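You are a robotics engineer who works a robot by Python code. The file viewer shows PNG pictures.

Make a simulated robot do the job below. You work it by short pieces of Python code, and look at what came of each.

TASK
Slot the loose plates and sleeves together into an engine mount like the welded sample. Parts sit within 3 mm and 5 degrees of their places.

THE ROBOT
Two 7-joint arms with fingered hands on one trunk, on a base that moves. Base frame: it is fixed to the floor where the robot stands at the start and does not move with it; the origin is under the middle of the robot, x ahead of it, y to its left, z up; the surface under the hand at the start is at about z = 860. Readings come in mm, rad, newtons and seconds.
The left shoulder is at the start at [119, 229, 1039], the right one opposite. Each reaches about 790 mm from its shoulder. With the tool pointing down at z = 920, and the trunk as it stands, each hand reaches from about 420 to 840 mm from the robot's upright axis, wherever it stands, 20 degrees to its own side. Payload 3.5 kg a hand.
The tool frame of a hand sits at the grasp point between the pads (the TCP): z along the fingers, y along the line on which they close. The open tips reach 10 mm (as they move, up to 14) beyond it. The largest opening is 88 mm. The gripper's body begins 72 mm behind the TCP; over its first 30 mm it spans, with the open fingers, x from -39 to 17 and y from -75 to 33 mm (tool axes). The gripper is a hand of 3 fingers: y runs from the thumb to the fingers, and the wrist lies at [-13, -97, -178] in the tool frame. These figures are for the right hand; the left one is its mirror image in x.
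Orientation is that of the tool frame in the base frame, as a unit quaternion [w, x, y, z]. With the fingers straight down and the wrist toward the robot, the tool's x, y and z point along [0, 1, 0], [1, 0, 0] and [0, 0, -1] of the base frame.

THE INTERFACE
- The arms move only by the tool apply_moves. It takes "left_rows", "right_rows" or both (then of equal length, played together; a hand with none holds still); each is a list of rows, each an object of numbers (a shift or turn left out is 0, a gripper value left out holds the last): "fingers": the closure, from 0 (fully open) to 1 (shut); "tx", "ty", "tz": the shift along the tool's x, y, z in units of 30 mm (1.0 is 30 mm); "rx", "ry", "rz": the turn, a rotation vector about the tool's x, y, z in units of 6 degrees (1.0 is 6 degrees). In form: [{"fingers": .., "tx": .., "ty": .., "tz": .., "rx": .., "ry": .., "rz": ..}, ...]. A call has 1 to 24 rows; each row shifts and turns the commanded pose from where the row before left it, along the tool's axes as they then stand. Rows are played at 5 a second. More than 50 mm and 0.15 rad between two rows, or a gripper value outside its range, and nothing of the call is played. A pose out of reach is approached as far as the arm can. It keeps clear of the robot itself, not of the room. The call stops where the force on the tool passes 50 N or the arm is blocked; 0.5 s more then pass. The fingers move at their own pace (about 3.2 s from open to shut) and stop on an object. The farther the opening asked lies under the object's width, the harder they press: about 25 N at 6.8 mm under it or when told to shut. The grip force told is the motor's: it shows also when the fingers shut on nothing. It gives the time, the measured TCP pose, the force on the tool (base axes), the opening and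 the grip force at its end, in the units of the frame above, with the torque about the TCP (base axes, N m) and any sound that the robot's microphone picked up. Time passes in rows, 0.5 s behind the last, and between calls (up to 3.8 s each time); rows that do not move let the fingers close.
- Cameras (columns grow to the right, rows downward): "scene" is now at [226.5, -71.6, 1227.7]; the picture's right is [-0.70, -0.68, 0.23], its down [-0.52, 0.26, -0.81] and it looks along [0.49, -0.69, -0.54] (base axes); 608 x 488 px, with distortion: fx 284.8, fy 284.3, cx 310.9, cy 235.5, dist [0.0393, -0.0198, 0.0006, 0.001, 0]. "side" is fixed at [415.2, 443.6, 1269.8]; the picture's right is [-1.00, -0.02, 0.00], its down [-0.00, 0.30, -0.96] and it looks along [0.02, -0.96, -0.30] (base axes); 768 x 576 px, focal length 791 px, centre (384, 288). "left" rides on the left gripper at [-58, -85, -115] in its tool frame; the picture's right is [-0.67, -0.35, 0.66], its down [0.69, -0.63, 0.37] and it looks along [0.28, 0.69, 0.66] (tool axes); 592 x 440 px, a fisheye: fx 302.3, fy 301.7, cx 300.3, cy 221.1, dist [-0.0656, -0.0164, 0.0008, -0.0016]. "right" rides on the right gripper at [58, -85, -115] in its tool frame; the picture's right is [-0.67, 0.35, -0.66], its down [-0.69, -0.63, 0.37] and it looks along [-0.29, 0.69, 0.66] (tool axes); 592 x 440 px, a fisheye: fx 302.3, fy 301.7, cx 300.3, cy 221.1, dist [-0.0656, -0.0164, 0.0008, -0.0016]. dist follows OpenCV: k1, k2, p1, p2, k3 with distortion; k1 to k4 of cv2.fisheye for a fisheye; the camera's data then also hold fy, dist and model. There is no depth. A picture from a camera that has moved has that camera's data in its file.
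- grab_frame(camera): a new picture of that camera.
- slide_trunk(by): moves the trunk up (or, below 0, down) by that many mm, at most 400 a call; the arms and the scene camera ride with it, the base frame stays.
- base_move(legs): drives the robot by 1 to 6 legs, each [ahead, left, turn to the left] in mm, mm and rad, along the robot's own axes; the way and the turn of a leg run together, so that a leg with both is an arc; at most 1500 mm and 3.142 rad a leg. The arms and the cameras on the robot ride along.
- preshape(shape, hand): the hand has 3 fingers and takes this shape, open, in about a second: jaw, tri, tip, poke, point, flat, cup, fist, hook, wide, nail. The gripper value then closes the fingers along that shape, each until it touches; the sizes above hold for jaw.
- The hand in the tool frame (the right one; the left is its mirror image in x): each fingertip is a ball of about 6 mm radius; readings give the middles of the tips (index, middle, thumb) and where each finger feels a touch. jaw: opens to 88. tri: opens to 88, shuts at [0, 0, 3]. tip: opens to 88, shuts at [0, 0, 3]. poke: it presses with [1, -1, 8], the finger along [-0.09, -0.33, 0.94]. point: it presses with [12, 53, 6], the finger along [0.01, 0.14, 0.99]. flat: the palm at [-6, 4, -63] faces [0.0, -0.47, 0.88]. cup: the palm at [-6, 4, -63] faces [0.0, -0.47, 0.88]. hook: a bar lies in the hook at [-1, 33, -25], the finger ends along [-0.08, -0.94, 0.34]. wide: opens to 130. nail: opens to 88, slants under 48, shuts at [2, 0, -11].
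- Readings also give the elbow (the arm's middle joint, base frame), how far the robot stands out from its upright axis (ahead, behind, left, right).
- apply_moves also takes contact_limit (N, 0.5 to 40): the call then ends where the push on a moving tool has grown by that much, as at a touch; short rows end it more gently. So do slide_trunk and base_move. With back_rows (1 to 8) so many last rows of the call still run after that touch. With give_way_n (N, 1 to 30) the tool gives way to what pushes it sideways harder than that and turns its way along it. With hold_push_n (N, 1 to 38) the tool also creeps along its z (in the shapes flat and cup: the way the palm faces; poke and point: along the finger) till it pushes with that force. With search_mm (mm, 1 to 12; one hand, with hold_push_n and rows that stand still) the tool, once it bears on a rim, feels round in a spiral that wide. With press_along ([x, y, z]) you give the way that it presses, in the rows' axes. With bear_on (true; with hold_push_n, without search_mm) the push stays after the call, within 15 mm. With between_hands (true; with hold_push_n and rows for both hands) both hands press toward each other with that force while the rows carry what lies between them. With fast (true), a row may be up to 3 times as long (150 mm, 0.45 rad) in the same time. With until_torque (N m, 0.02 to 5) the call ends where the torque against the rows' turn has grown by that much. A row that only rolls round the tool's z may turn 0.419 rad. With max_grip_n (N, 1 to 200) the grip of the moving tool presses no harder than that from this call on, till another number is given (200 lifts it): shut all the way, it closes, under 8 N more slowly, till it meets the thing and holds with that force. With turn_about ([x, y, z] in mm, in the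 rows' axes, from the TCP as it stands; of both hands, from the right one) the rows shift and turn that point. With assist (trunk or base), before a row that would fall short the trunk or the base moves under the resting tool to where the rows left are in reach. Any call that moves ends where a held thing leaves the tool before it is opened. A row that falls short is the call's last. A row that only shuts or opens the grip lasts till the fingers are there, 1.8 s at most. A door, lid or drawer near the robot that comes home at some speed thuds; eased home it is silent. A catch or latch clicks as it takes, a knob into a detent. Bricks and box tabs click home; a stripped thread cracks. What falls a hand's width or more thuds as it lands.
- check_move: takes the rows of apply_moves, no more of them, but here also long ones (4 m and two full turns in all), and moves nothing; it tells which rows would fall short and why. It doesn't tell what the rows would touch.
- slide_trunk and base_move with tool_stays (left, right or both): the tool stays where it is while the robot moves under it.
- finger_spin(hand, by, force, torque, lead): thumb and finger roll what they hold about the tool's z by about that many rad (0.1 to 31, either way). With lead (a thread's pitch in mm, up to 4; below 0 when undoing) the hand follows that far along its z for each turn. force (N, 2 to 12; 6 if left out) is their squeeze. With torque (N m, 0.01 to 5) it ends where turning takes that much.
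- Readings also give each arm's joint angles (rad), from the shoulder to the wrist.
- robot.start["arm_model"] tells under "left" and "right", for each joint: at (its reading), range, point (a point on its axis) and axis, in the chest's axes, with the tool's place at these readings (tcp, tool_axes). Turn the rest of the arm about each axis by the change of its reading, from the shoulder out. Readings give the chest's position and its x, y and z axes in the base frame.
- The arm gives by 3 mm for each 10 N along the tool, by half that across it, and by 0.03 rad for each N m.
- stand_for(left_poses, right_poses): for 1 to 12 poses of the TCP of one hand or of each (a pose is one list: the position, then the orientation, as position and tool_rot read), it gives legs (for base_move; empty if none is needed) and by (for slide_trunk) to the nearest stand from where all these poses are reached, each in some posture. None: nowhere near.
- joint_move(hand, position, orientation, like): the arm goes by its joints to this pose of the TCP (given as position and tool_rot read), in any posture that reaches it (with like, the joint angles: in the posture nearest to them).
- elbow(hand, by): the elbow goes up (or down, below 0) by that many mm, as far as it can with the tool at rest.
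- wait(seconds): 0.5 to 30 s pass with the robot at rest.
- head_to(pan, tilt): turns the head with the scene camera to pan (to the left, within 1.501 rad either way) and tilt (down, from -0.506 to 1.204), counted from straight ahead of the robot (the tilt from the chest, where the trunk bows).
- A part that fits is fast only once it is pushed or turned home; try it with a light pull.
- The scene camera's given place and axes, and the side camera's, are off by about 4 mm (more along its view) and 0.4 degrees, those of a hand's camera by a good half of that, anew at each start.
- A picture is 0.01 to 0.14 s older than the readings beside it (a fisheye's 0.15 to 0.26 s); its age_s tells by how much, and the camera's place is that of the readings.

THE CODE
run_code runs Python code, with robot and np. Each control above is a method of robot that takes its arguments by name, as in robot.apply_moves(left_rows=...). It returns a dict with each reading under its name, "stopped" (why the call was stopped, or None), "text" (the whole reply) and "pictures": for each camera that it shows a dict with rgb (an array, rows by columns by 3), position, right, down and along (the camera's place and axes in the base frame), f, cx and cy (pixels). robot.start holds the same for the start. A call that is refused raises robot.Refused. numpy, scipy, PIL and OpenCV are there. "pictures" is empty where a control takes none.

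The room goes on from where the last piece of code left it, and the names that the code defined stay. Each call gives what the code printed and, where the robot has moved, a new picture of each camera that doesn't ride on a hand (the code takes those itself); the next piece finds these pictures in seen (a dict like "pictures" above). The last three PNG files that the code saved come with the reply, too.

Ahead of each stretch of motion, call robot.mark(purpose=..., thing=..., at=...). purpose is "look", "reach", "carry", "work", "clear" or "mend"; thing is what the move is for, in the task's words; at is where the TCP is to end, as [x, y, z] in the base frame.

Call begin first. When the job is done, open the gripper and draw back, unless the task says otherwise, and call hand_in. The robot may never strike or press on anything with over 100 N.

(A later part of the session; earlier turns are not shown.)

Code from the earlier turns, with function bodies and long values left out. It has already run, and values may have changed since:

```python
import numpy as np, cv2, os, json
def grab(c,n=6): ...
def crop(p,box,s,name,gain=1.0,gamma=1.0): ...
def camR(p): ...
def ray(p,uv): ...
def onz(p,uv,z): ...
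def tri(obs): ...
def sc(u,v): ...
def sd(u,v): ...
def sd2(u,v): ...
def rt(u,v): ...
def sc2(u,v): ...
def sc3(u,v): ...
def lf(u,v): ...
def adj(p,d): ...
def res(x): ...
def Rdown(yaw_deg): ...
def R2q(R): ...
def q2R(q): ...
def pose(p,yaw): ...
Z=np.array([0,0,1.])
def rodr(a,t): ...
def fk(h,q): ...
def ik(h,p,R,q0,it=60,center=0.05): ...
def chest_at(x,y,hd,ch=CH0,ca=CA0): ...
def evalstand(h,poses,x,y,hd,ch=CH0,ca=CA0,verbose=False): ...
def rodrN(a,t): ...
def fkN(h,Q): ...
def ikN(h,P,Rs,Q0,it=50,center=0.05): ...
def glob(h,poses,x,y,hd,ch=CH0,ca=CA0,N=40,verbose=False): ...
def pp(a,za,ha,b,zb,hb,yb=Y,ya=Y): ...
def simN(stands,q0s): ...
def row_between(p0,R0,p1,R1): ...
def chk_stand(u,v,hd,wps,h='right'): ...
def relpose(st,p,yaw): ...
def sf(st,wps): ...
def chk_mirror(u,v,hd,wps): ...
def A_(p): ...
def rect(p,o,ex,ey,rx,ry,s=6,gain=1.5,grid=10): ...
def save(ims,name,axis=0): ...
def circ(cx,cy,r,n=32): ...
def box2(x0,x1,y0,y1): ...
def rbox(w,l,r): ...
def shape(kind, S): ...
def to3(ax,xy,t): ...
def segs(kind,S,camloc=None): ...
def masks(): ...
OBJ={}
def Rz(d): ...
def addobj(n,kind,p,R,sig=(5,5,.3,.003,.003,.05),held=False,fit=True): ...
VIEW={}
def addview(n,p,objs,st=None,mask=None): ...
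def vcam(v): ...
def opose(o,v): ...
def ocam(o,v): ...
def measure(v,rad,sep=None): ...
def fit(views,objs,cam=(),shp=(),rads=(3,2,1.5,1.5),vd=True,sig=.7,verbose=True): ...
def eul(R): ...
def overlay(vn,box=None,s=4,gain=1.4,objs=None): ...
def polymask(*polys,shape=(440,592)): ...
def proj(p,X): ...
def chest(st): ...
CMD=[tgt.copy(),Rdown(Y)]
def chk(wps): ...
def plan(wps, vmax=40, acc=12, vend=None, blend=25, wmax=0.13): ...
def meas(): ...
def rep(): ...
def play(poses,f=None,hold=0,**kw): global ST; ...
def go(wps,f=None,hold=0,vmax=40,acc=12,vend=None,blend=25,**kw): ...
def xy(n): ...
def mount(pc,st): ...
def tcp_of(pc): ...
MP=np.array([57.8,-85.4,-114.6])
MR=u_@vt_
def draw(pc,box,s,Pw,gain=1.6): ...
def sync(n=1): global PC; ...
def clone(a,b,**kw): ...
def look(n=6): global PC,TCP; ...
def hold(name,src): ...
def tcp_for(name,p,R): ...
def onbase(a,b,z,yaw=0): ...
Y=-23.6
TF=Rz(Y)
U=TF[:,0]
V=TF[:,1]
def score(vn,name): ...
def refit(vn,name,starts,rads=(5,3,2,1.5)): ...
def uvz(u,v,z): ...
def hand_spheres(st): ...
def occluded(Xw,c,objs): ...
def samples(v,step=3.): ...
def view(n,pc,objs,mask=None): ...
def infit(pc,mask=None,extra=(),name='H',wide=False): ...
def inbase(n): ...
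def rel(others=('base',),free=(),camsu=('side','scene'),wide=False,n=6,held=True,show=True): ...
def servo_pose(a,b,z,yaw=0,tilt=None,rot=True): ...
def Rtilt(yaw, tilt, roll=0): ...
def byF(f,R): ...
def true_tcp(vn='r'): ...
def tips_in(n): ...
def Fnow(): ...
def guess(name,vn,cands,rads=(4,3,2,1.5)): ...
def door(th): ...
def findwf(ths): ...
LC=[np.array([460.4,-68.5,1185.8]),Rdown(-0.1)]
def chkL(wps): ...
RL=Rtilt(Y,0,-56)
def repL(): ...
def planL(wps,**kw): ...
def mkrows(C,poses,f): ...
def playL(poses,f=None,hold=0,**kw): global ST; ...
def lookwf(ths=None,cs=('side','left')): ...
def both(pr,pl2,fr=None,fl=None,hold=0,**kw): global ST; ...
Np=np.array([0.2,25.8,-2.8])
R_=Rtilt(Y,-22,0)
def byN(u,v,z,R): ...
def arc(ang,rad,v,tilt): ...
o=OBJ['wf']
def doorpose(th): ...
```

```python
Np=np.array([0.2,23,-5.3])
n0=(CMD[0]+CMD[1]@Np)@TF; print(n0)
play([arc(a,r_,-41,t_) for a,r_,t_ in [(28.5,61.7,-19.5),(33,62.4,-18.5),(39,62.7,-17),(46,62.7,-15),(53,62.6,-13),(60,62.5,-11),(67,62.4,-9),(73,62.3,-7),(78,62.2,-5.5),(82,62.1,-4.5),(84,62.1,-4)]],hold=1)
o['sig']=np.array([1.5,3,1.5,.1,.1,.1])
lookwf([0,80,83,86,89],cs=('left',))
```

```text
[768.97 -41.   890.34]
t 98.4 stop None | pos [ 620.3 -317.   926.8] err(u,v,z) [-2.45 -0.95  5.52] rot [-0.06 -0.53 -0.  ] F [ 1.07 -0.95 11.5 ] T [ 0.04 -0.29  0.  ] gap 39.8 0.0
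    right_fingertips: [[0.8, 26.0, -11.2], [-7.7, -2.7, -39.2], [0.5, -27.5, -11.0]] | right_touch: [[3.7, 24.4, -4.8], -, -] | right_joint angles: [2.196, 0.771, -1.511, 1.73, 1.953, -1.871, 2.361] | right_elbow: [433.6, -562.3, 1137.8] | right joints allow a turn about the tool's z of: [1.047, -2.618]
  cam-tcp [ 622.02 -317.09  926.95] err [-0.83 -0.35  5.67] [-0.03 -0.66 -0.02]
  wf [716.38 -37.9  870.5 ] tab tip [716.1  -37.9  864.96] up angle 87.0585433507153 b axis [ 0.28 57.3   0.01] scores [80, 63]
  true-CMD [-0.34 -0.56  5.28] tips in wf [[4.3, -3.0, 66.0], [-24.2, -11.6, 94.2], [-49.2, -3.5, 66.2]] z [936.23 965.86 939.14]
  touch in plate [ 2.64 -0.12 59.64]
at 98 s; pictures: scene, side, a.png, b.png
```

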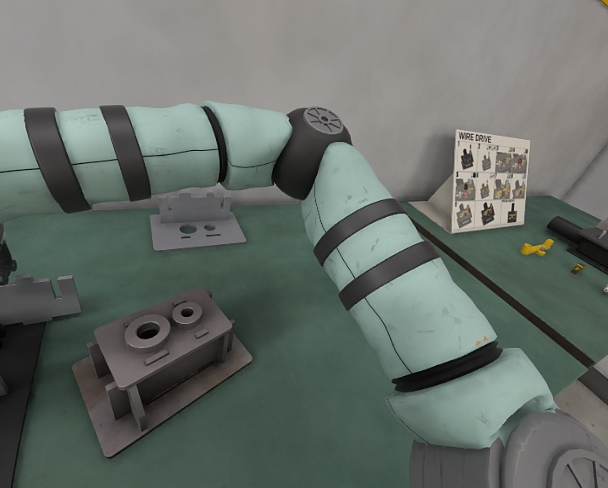

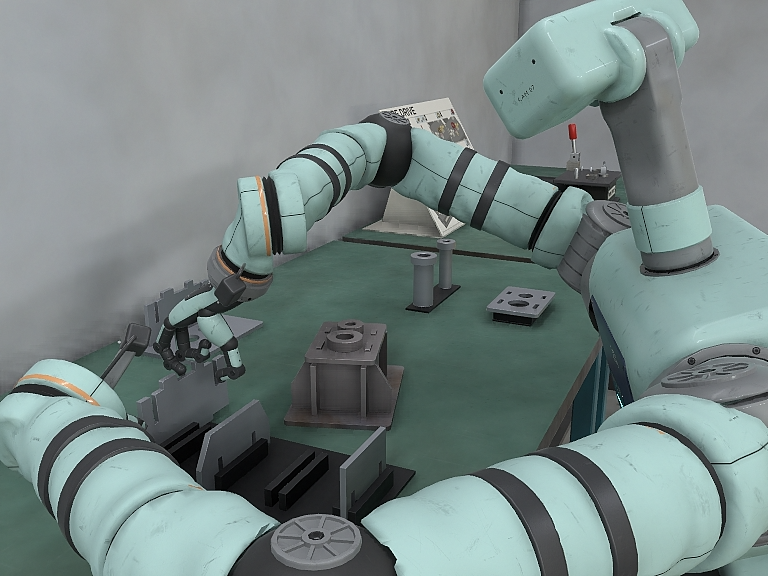

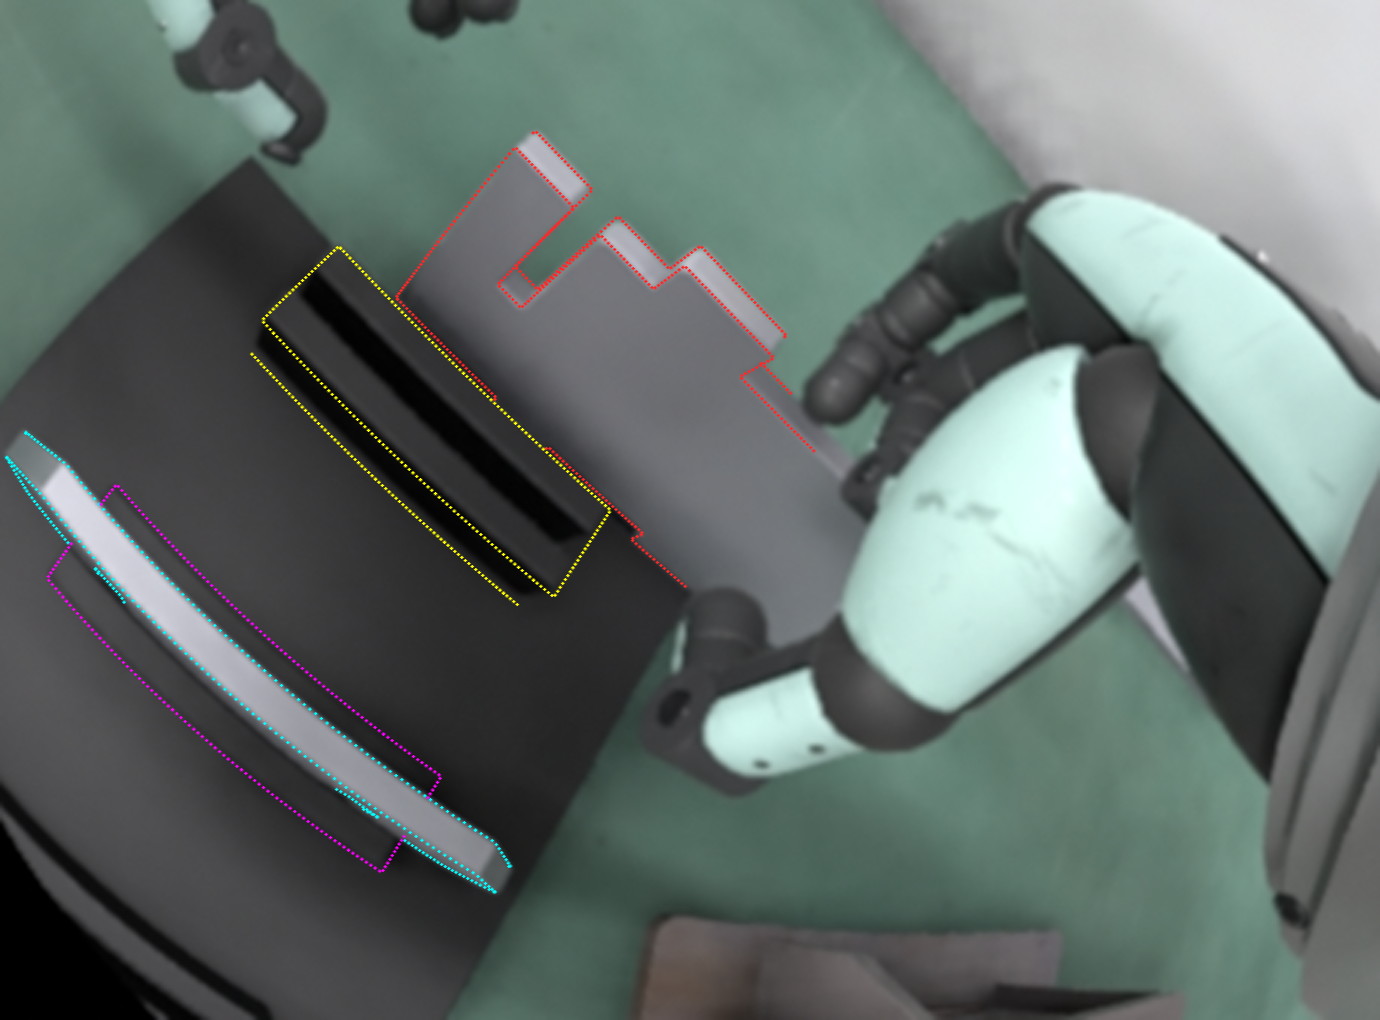

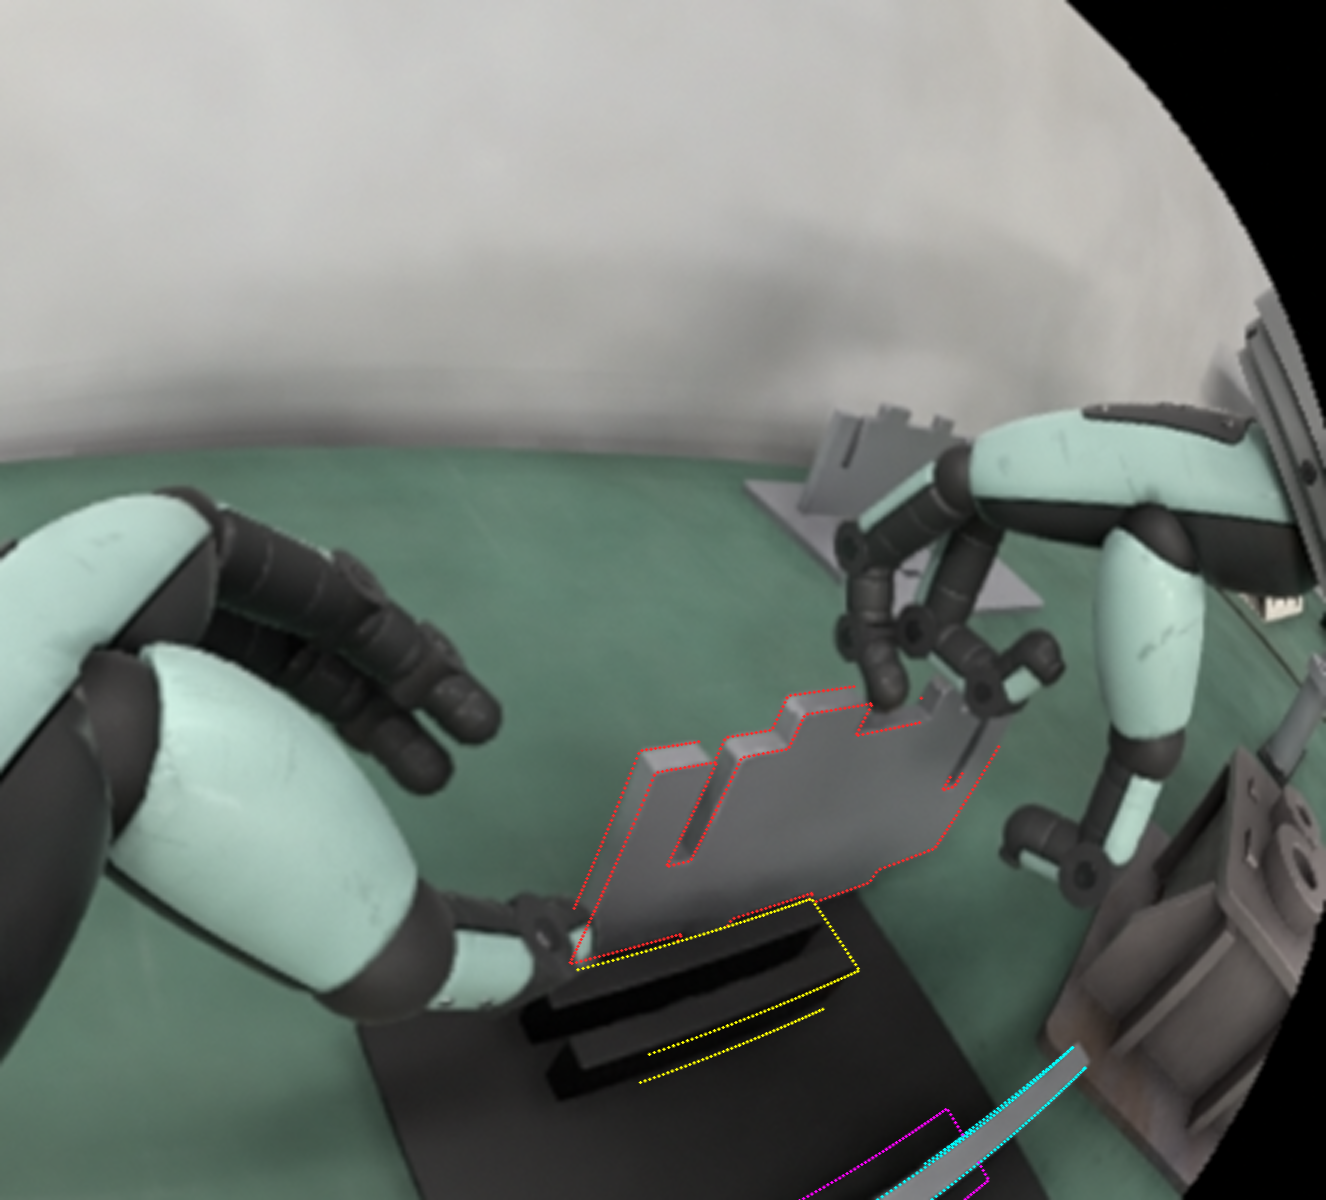

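```python
def lerr():
    c=adj(VIEW['left']['p'],VIEW['left']['d']); MRl=np.diag([-1,1,1])@MR@np.diag([-1,1,1]); R=camR(c).T@MRl
    return (c['position']-R@(MP*[-1,1,1])-LC[0])@TF
e=lerr(); print(e)
tl=uvz(718.7,22.8,899)-TF@np.clip(e*.6,-1.5,1.5)
ps_=planL([(tl,RL)],vmax=14,acc=5,vend=4); print(len(ps_),chkL([(tl,RL)]))
playL(ps_,f={0:.7,len(ps_):1.0},hold=7,max_grip_n=8)
lookwf(None,cs=('left',)); print(lerr())
```

```text
[-0.13  0.95  1.11]
6 every row is in reach
t 102.9 stop None | pos [ 620.4 -316.9  927.1] err(u,v,z) [-2.4  -0.82  5.82] rot [-0.06 -0.53 -0.  ] F [-0.09 -0.8  12.7 ] T [ 0.04 -0.32  0.01] gap 41.0 0.2
    right_mean force: [-0.26, -0.54, 13.01] | right_fingertips: [[0.3, 25.8, -11.3], [-7.7, -2.7, -39.2], [0.5, -27.5, -11.0]] | right_touch: [[2.8, 24.7, -3.5], -, -] | right_joint angles: [2.197, 0.77, -1.511, 1.73, 1.955, -1.873, 2.361] | right_elbow: [433.3, -563.5, 1138.1] | left joints allow a turn about the tool's z of: [0.175, -2.269]
  L pos [719.65  22.82 899.3 ] err [0.87 0.59 0.97] F [2.2  0.13 0.28] gap 1.6 8.2 q [1.639, 1.084, -1.285, 1.644, -1.159, 0.492, -2.677] elbow [ 365.74  308.09 1020.  ] [[-5.6, 0.2, 4.2], [8.9, 0.2, 2.5], [0.3, -5.2, 1.8]] chest [122.5, -247.7, 1015.7]
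  cam-tcp [ 622.09 -316.98  927.27] err [-0.81 -0.22  5.99] [-0.03 -0.67  0.02]
  wf [716.39 -38.2  869.78] tab tip [716.06 -38.19 864.24] up angle 86.5935666906387 b axis [-0.68 57.3   0.1 ] scores [75, 82]
  true-CMD [-1.25 -0.51  5.11] tips in wf [[2.5, -3.2, 66.7], [-26.1, -10.8, 94.5], [-50.7, -2.3, 66.3]] z [936.18 965.69 938.96]
  touch in plate [ 1.49 -0.66 58.88]
[0.09 1.59 0.73]
at 103 s; pictures: scene, side, a.png, b.png
```

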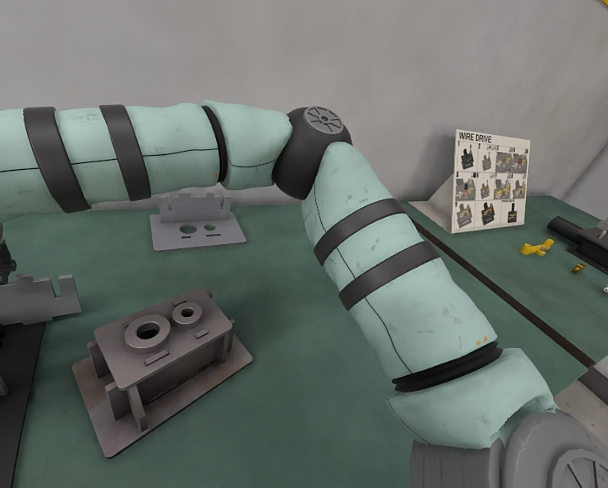

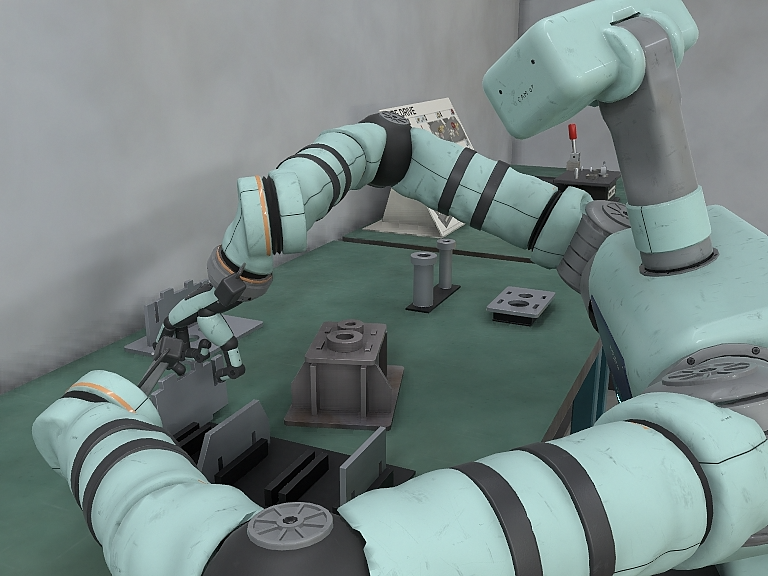

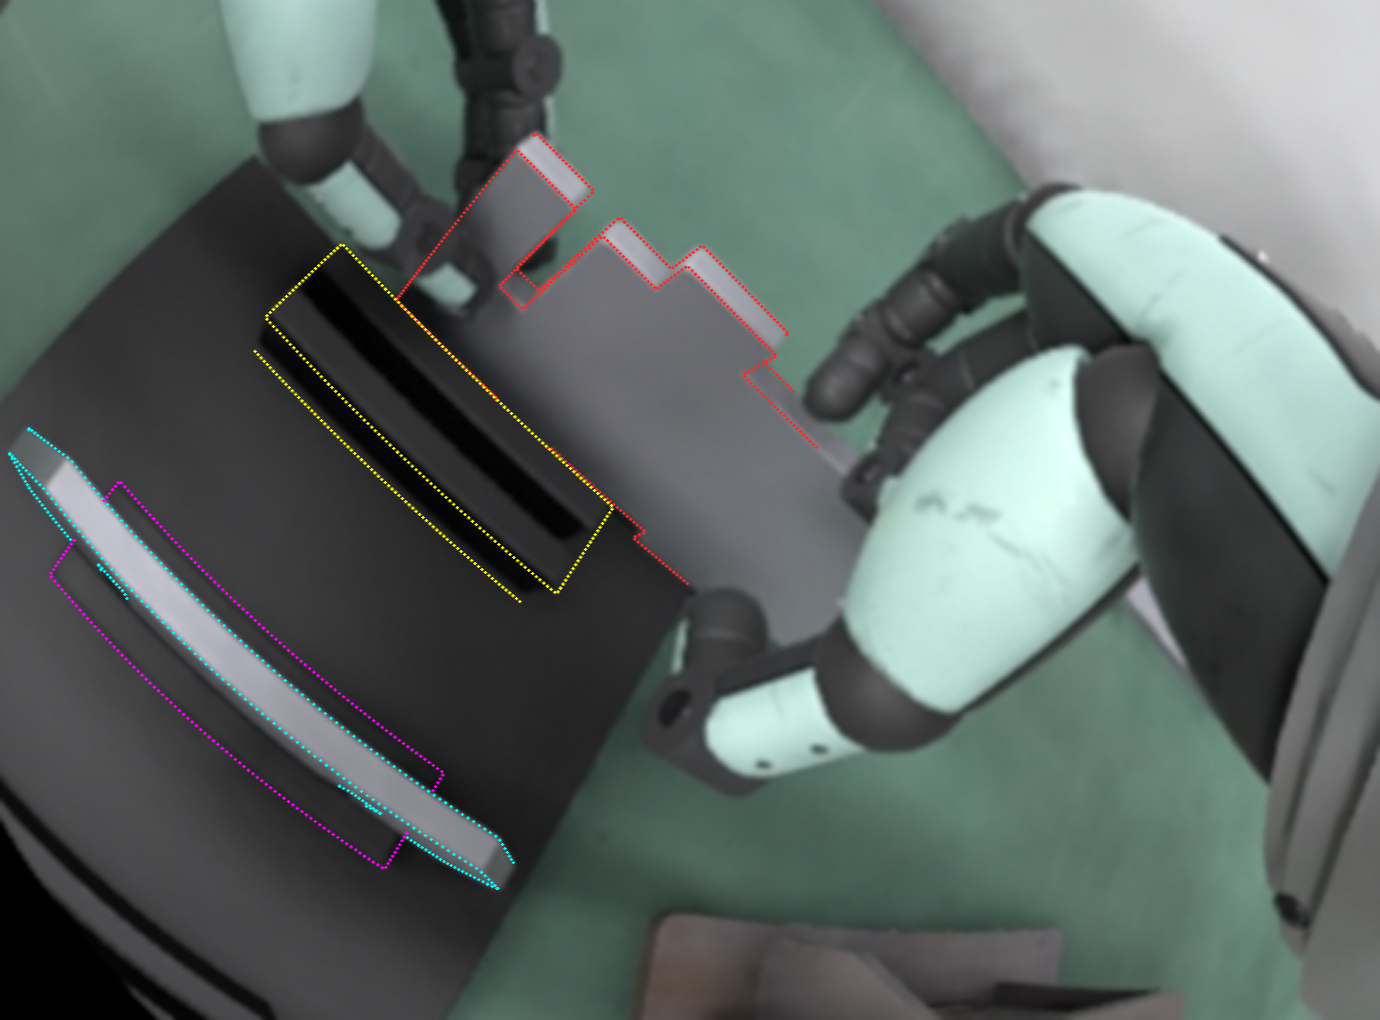

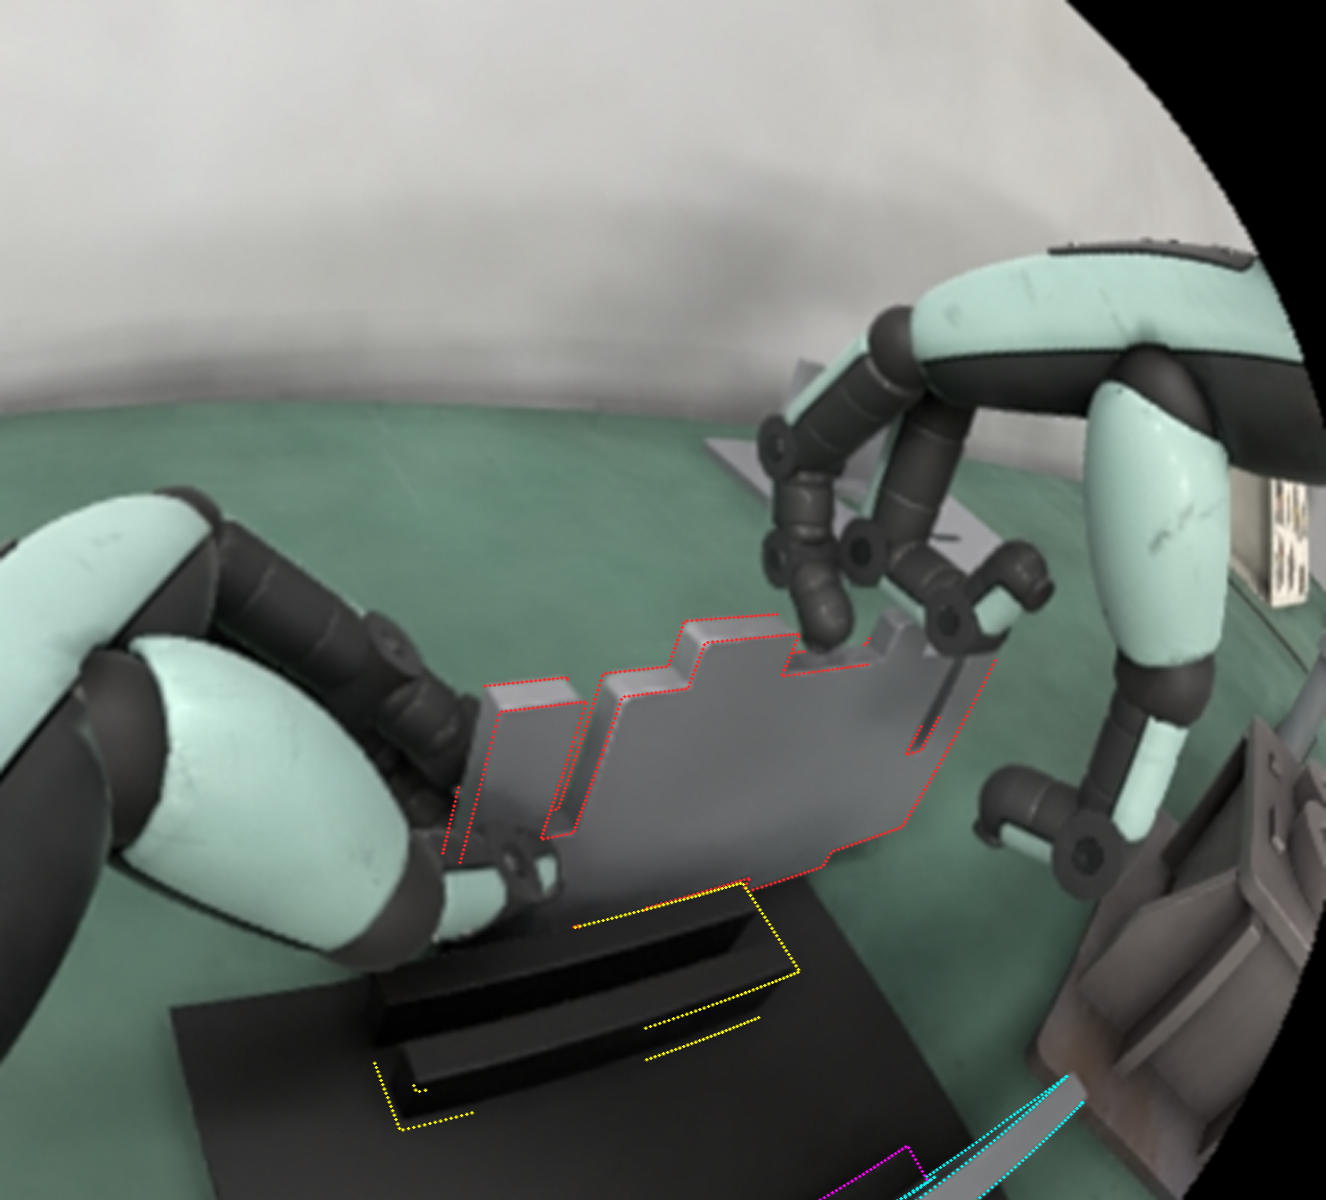

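```python
c0=list(CMD)
p1=[(c0[0]+d*Z,c0[1]) for d in (2,5,9)]; CMD[:]=list(p1[-1]); p2=plan([(c0[0]+22*Z,c0[1]),(uvz(719,-37.5,954),Y)],vmax=12,acc=6,vend=5,blend=10); CMD[:]=c0
play(p1+p2); repL()
ST=robot.preshape(shape='jaw',hand='right'); rep(); repL()
lookwf(None,cs=('left',))
```

```text
t 105.0 stop None | pos [ 642.9 -321.4  954.2] err(u,v,z) [-1.2   0.37  0.2 ] rot [-0.03  0.16  0.03] F [-0.38  0.38 -0.6 ] T [ 0.02 -0.04  0.04] gap 40.4 0.0
    right_fingertips: [[1.7, 25.9, -10.2], [-7.7, -2.7, -39.2], [0.5, -27.5, -11.0]] | right_joint angles: [2.234, 0.766, -1.503, 1.66, 1.944, -1.895, 2.306] | right_elbow: [429.0, -557.0, 1148.5] | right joints allow a turn about the tool's z of: [1.047, -2.618]
  L pos [719.93  22.94 899.2 ] err [1.15 0.71 0.87] F [ 0.57 -0.3   0.2 ] gap 1.5 8.0 q [1.641, 1.087, -1.285, 1.649, -1.161, 0.49, -2.674] elbow [ 365.74  308.09 1020.  ] [[-5.2, 0.7, 3.3], [8.3, -0.7, 2.5], [-0.3, -6.2, 2.3]] chest [123.4, -248.2, 1015.8]
t 105.9 stop None | pos [ 642.8 -321.4  953.8] err(u,v,z) [-1.29  0.33 -0.2 ] rot [-0.03  0.16  0.03] F [-0.31 -0.03  0.  ] T [ 0.01 -0.02 -0.03] gap 80.6 0.1
    right_fingertips: [[5.1, 48.9, 2.7], [-8.9, 44.7, 3.8], [0.8, -49.1, 1.8]] | right_joint angles: [2.232, 0.766, -1.503, 1.66, 1.944, -1.895, 2.306] | right_elbow: [430.6, -559.7, 1150.1]
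  L pos [719.93  22.94 899.3 ] err [1.15 0.71 0.97] F [ 0.97 -1.21  1.1 ] gap 1.1 7.7 q [1.641, 1.087, -1.285, 1.649, -1.159, 0.49, -2.674] elbow [ 365.74  308.09 1020.  ] [[-4.3, 1.5, 4.4], [9.0, 0.5, 3.3], [0.4, -6.1, 1.7]] chest [123.2, -248.2, 1015.8]
  cam-tcp [ 642.17 -322.54  954.27] err [-1.42 -0.97  0.27] [-0.11  0.1  -0.05]
  wf [716.49 -38.13 869.4 ] tab tip [716.17 -38.1  863.86] up angle 86.65034792717293 b axis [-1.19 57.29  0.32] scores [91, 119]
  true-CMD [-0.89 -0.81 -0.32] tips in wf [[45.8, 4.4, 84.3], [41.4, -9.5, 83.1], [-52.2, 2.0, 79.6]] z [950.92 949.85 951.93]
at 106 s; pictures: scene, side, a.png, b.png
```

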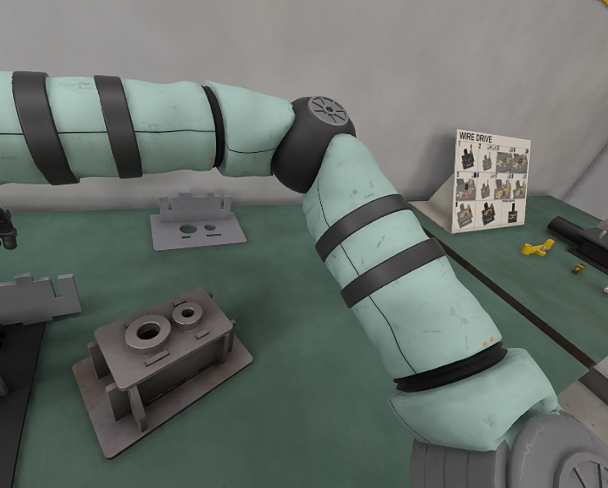

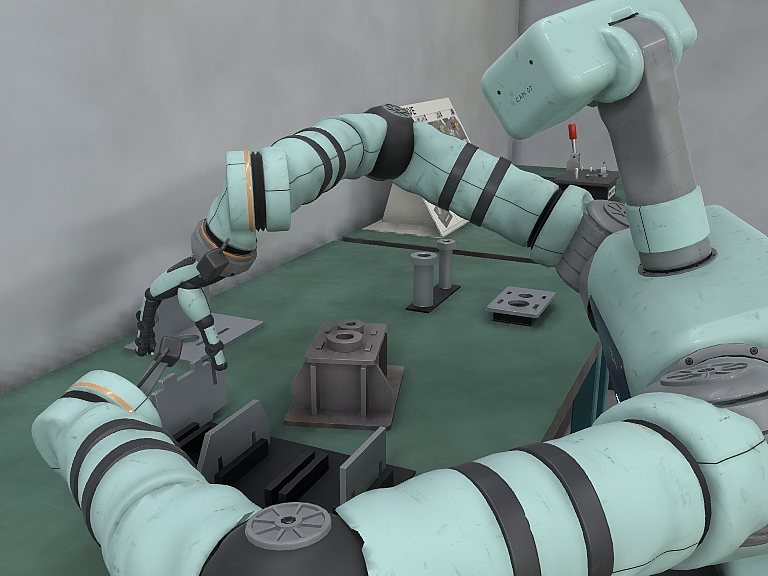

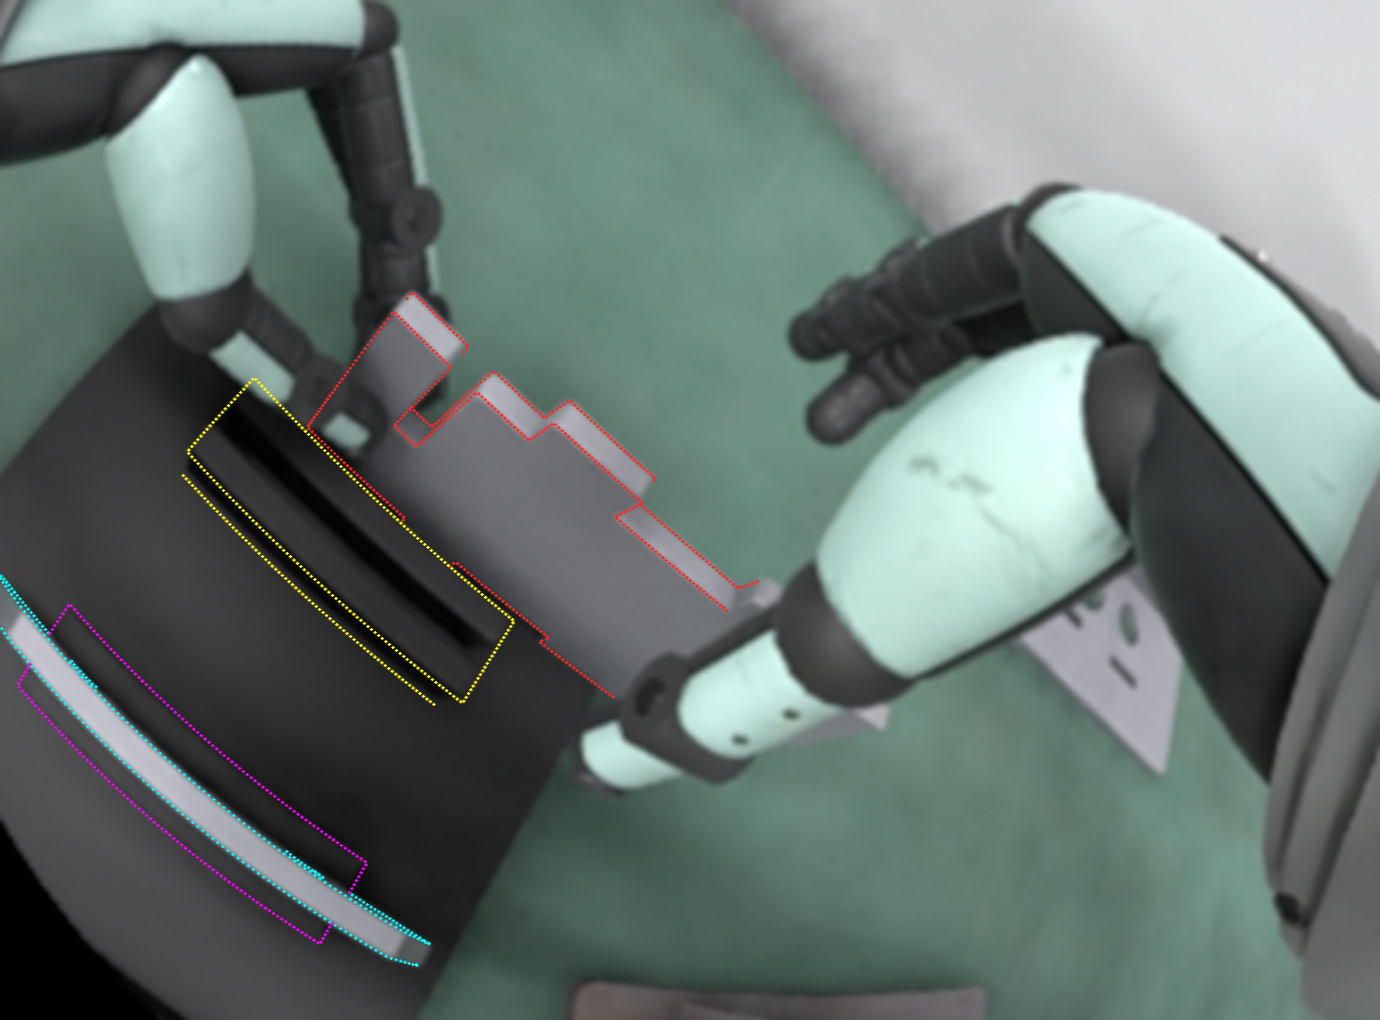

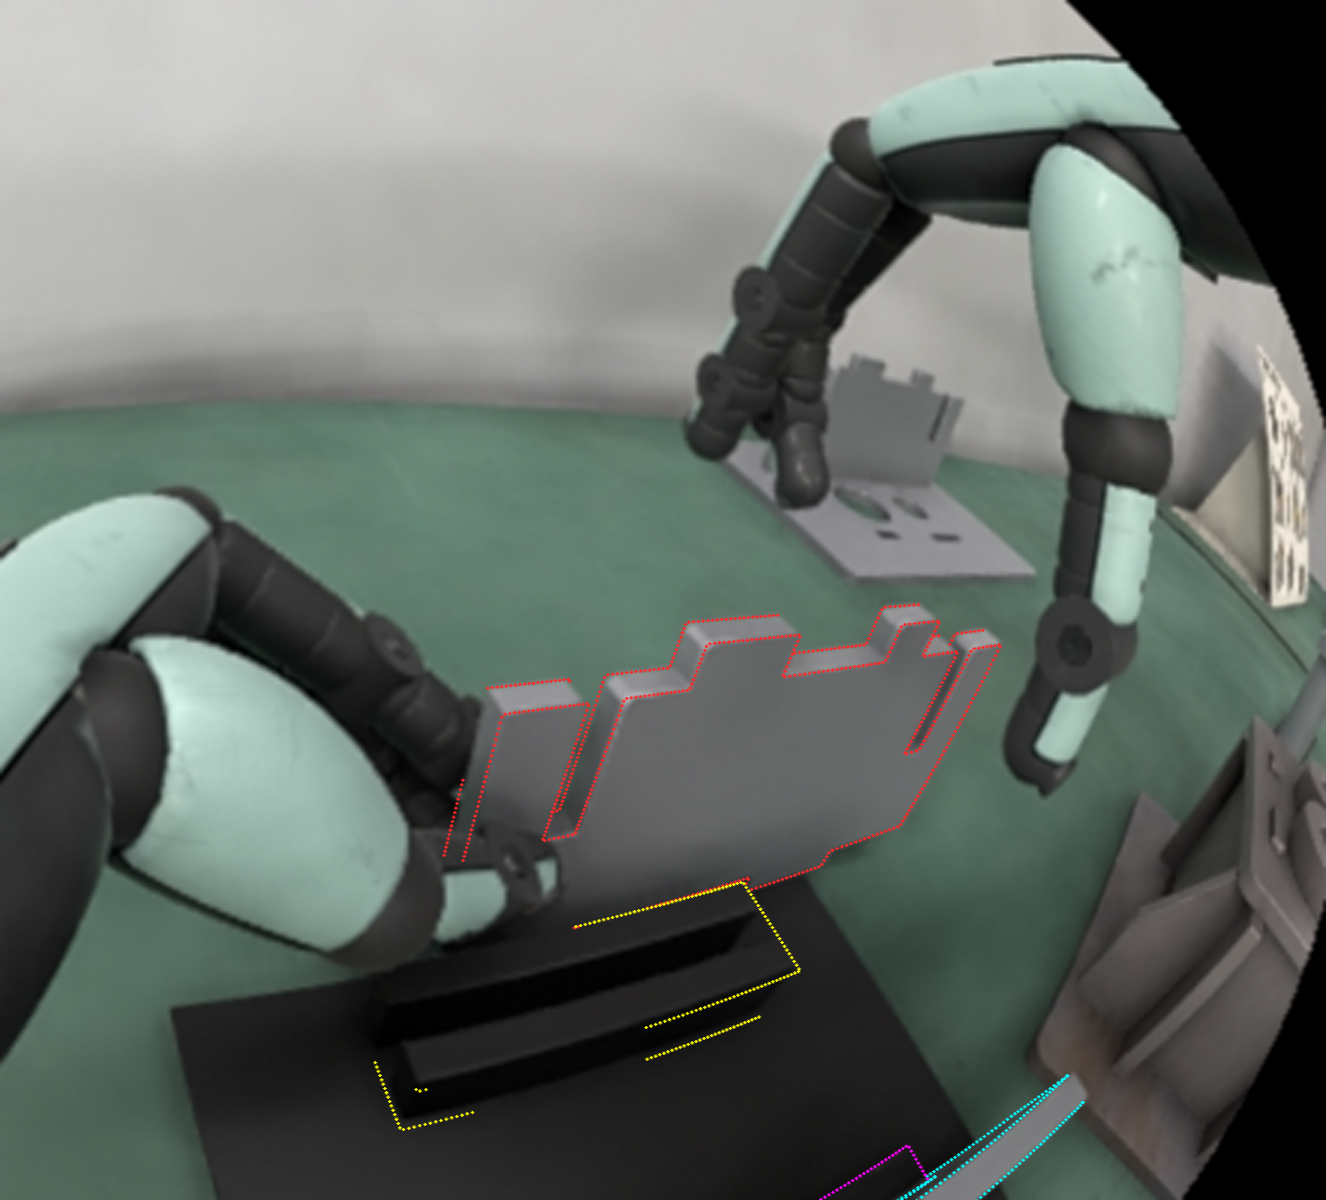

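```python
gp=uvz(720.6,-37.2,906); print(chk([(gp,Y+6)]))
robot.mark(purpose='mend',thing='raised side plate',at=gp.tolist())
p1=plan([(gp,Y+6)],vmax=8,acc=4,vend=3); print(len(p1))
play(p1,f={0:.58,len(p1):1.0},hold=9,max_grip_n=8); repL()
lookwf(None,cs=('left',))
```

```text
every row is in reach
8
t 111.0 stop None | pos [ 644.4 -323.7  906. ] err(u,v,z) [-0.5  -1.44  0.  ] rot [-0.16 -0.04  0.1 ] F [ 0.76 -0.98  0.3 ] T [-0.03 -0.   -0.05] gap 0.2 8.2
    right_mean force: [0.35, -1.2, -0.01] | right_fingertips: [[5.7, 3.6, 3.8], [-10.5, 4.3, 2.8], [-1.0, -9.4, 2.6]] | right_touch: [[6.1, 1.1, 3.8], [-8.8, -1.0, 3.2], [0.5, -6.1, 3.1]] | right_joint angles: [2.114, 0.78, -1.492, 1.731, 1.773, -1.789, 2.227] | right_elbow: [437.4, -571.3, 1115.9] | right joints allow a turn about the tool's z of: [1.222, -2.618]
  L pos [719.89  23.03 899.1 ] err [1.11 0.8  0.77] F [-0.24  0.17  2.11] gap 1.3 7.9 q [1.641, 1.087, -1.285, 1.649, -1.159, 0.492, -2.676] elbow [ 363.94  308.72 1022.3 ] [[-4.4, 0.5, 4.7], [10.6, -0.9, 2.8], [-0.2, -6.0, 2.3]] chest [123.4, -248.4, 1015.8]
  cam-tcp [ 644.43 -323.15  905.79] err [-0.7  -0.93 -0.21] [-0.11  0.07  0.01]
  wf [716.1  -37.73 868.63] tab tip [715.82 -37.73 863.09] up angle 87.13466202742516 b axis [-0.52 57.3   0.01] scores [130, 78]
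  true-CMD [-0.8  -1.21 -1.16] tips in wf [[5.1, 5.3, 32.7], [7.3, -10.8, 33.8], [-7.3, -2.6, 33.3]] z [901.   902.04 902.3 ]
  touch in plate [ 2.55  5.45 32.55]
  touch in plate [ 1.88 -9.58 33.17]
  touch in plate [-4.1  -0.82 32.98]
at 111 s; pictures: scene, side, a.png, b.png
```

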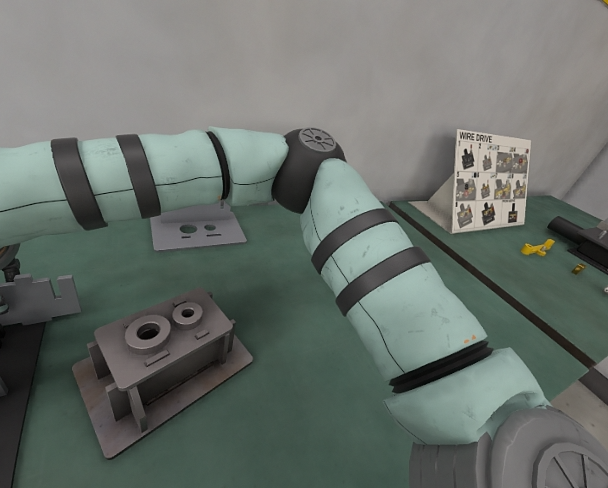

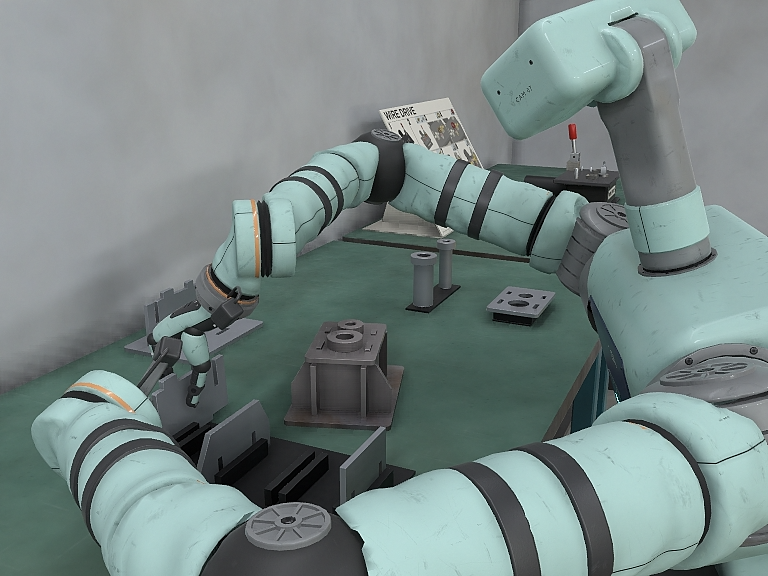

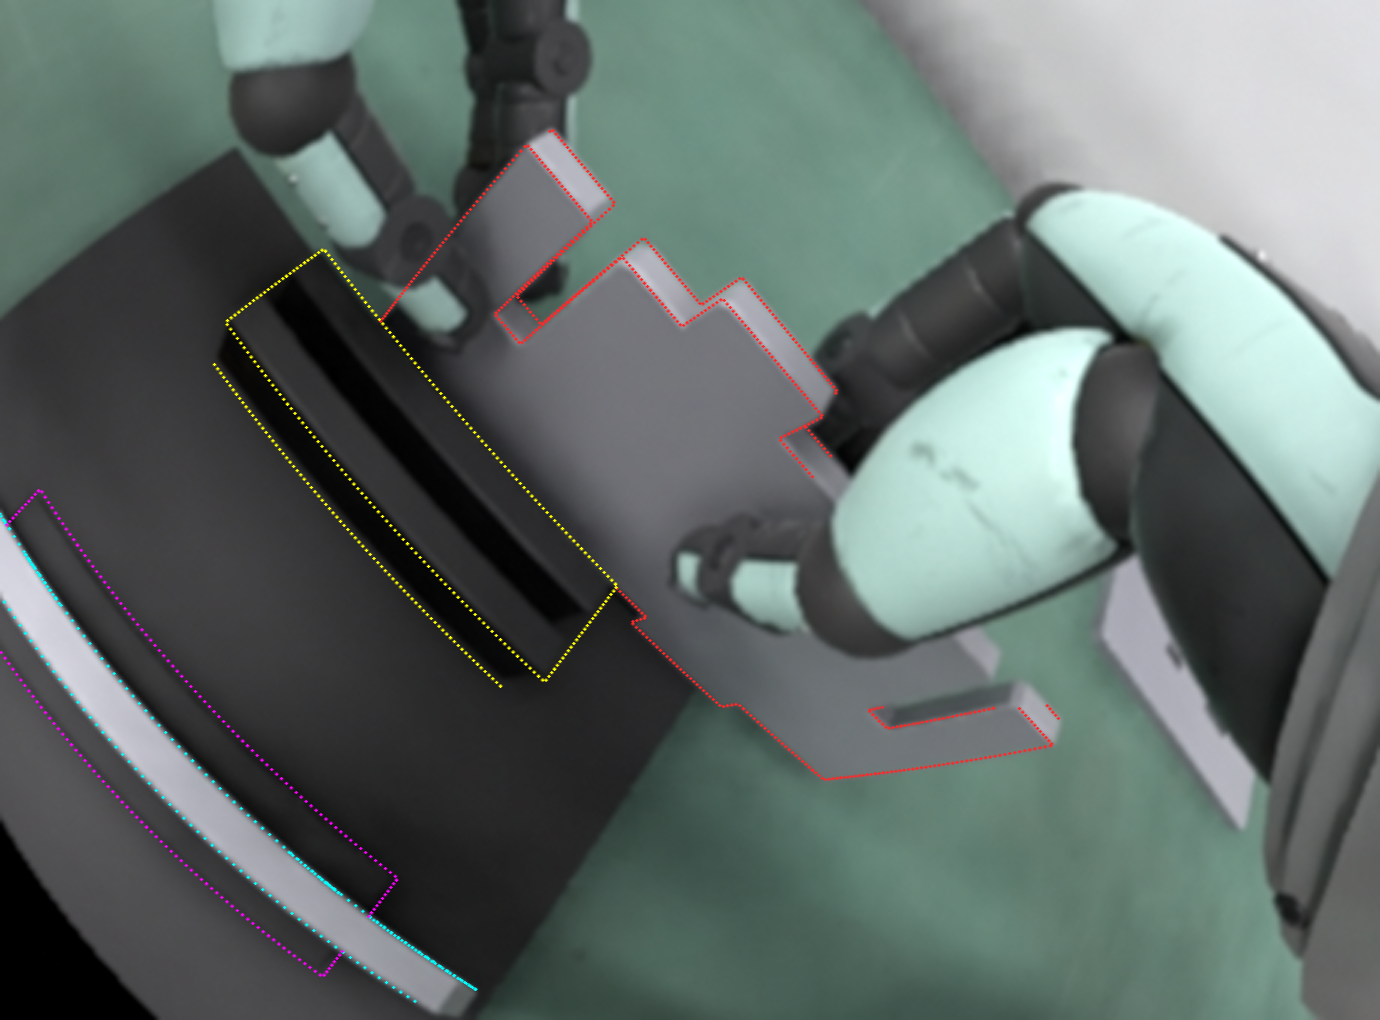

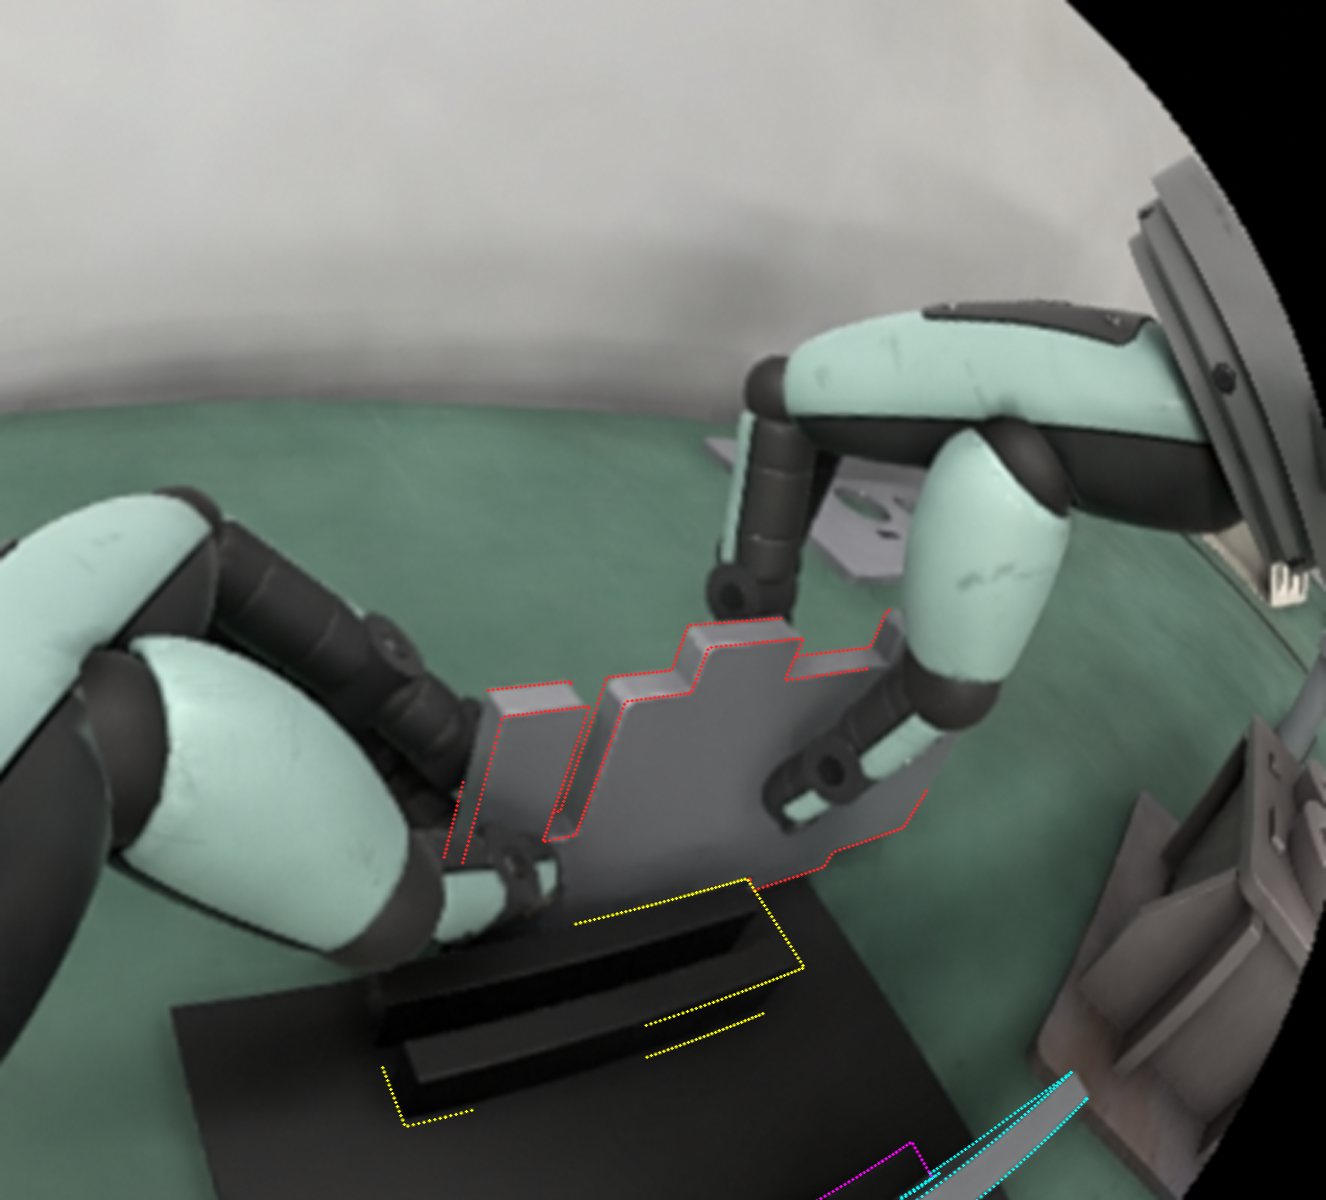

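```python
hold('H','wf')
park=uvz(695,122,975); print(chkL([(park,RL)]))
robot.mark(purpose='clear',thing='left hand off the side plate',at=park.tolist())
playL([tuple(LC)]*3+planL([(park,RL)],vmax=26,acc=5,vend=6),f=0.66)
robot.mark(purpose='carry',thing='second side plate to the near slots',at=tcp_for('H',*onbase(-28.05,0,0))[0].tolist())
play([(CMD[0]+d*Z+e*U,CMD[1]) for d,e in ((2,0),(5,1),(8,3),(10,5))],hold=2)
p=look(); infit(p,wide=True)
```

```text
every row is in reach
t 115.1 stop None | pos [ 644.5 -323.5  905.2] err(u,v,z) [-0.49 -1.22 -0.8 ] rot [-0.26  0.02  0.1 ] F [0.26 1.64 0.1 ] T [ 0.02  0.02 -0.03] gap 0.2 8.9
    right_fingertips: [[4.7, 3.3, 3.4], [-8.9, 5.3, 2.9], [-1.0, -9.4, 2.6]] | right_touch: [[4.2, 0.4, 4.8], [-8.8, 0.0, 3.0], [0.4, -5.6, 3.1]] | right_joint angles: [2.107, 0.777, -1.492, 1.73, 1.768, -1.785, 2.225] | right_elbow: [440.0, -569.6, 1115.8] | left joints allow a turn about the tool's z of: [0.0, -2.094]
  L pos [696.48 124.33 976.5 ] err [1.48 2.33 1.5 ] F [-0.73 -0.32 -0.6 ] gap 27.8 0.0 q [1.616, 1.286, -1.105, 1.555, -0.997, 0.848, -3.0] elbow [ 312.63  338.25 1047.4 ] None chest [122.8, -248.4, 1017.3]
t 116.6 stop None | pos [ 650.6 -326.9  916.1] err(u,v,z) [ 1.46 -1.89  0.1 ] rot [-0.26  0.02  0.1 ] F [ 0.18  0.84 -4.1 ] T [-0.01  0.03  0.03] gap 0.1 8.5
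    right_mean force: [-0.17, -0.14, -3.89] | right_fingertips: [[4.7, 3.3, 3.4], [-9.2, 4.8, 4.0], [-1.0, -9.4, 2.6]] | right_touch: [[4.2, 1.6, 2.6], [-8.4, 0.4, 2.9], [0.5, -4.5, 2.8]] | right_joint angles: [2.119, 0.785, -1.482, 1.709, 1.785, -1.791, 2.197] | right_elbow: [436.9, -570.6, 1120.4] | right joints allow a turn about the tool's z of: [1.222, -2.618]
  cam-tcp [ 648.54 -326.68  916.25] err [-0.52 -2.52  0.25] [-0.07  0.13  0.15]
  in hand [ 1.6  -4.01 36.47] [ 2.01  3.74 -0.89] score 151
at 117 s; pictures: scene, side
```

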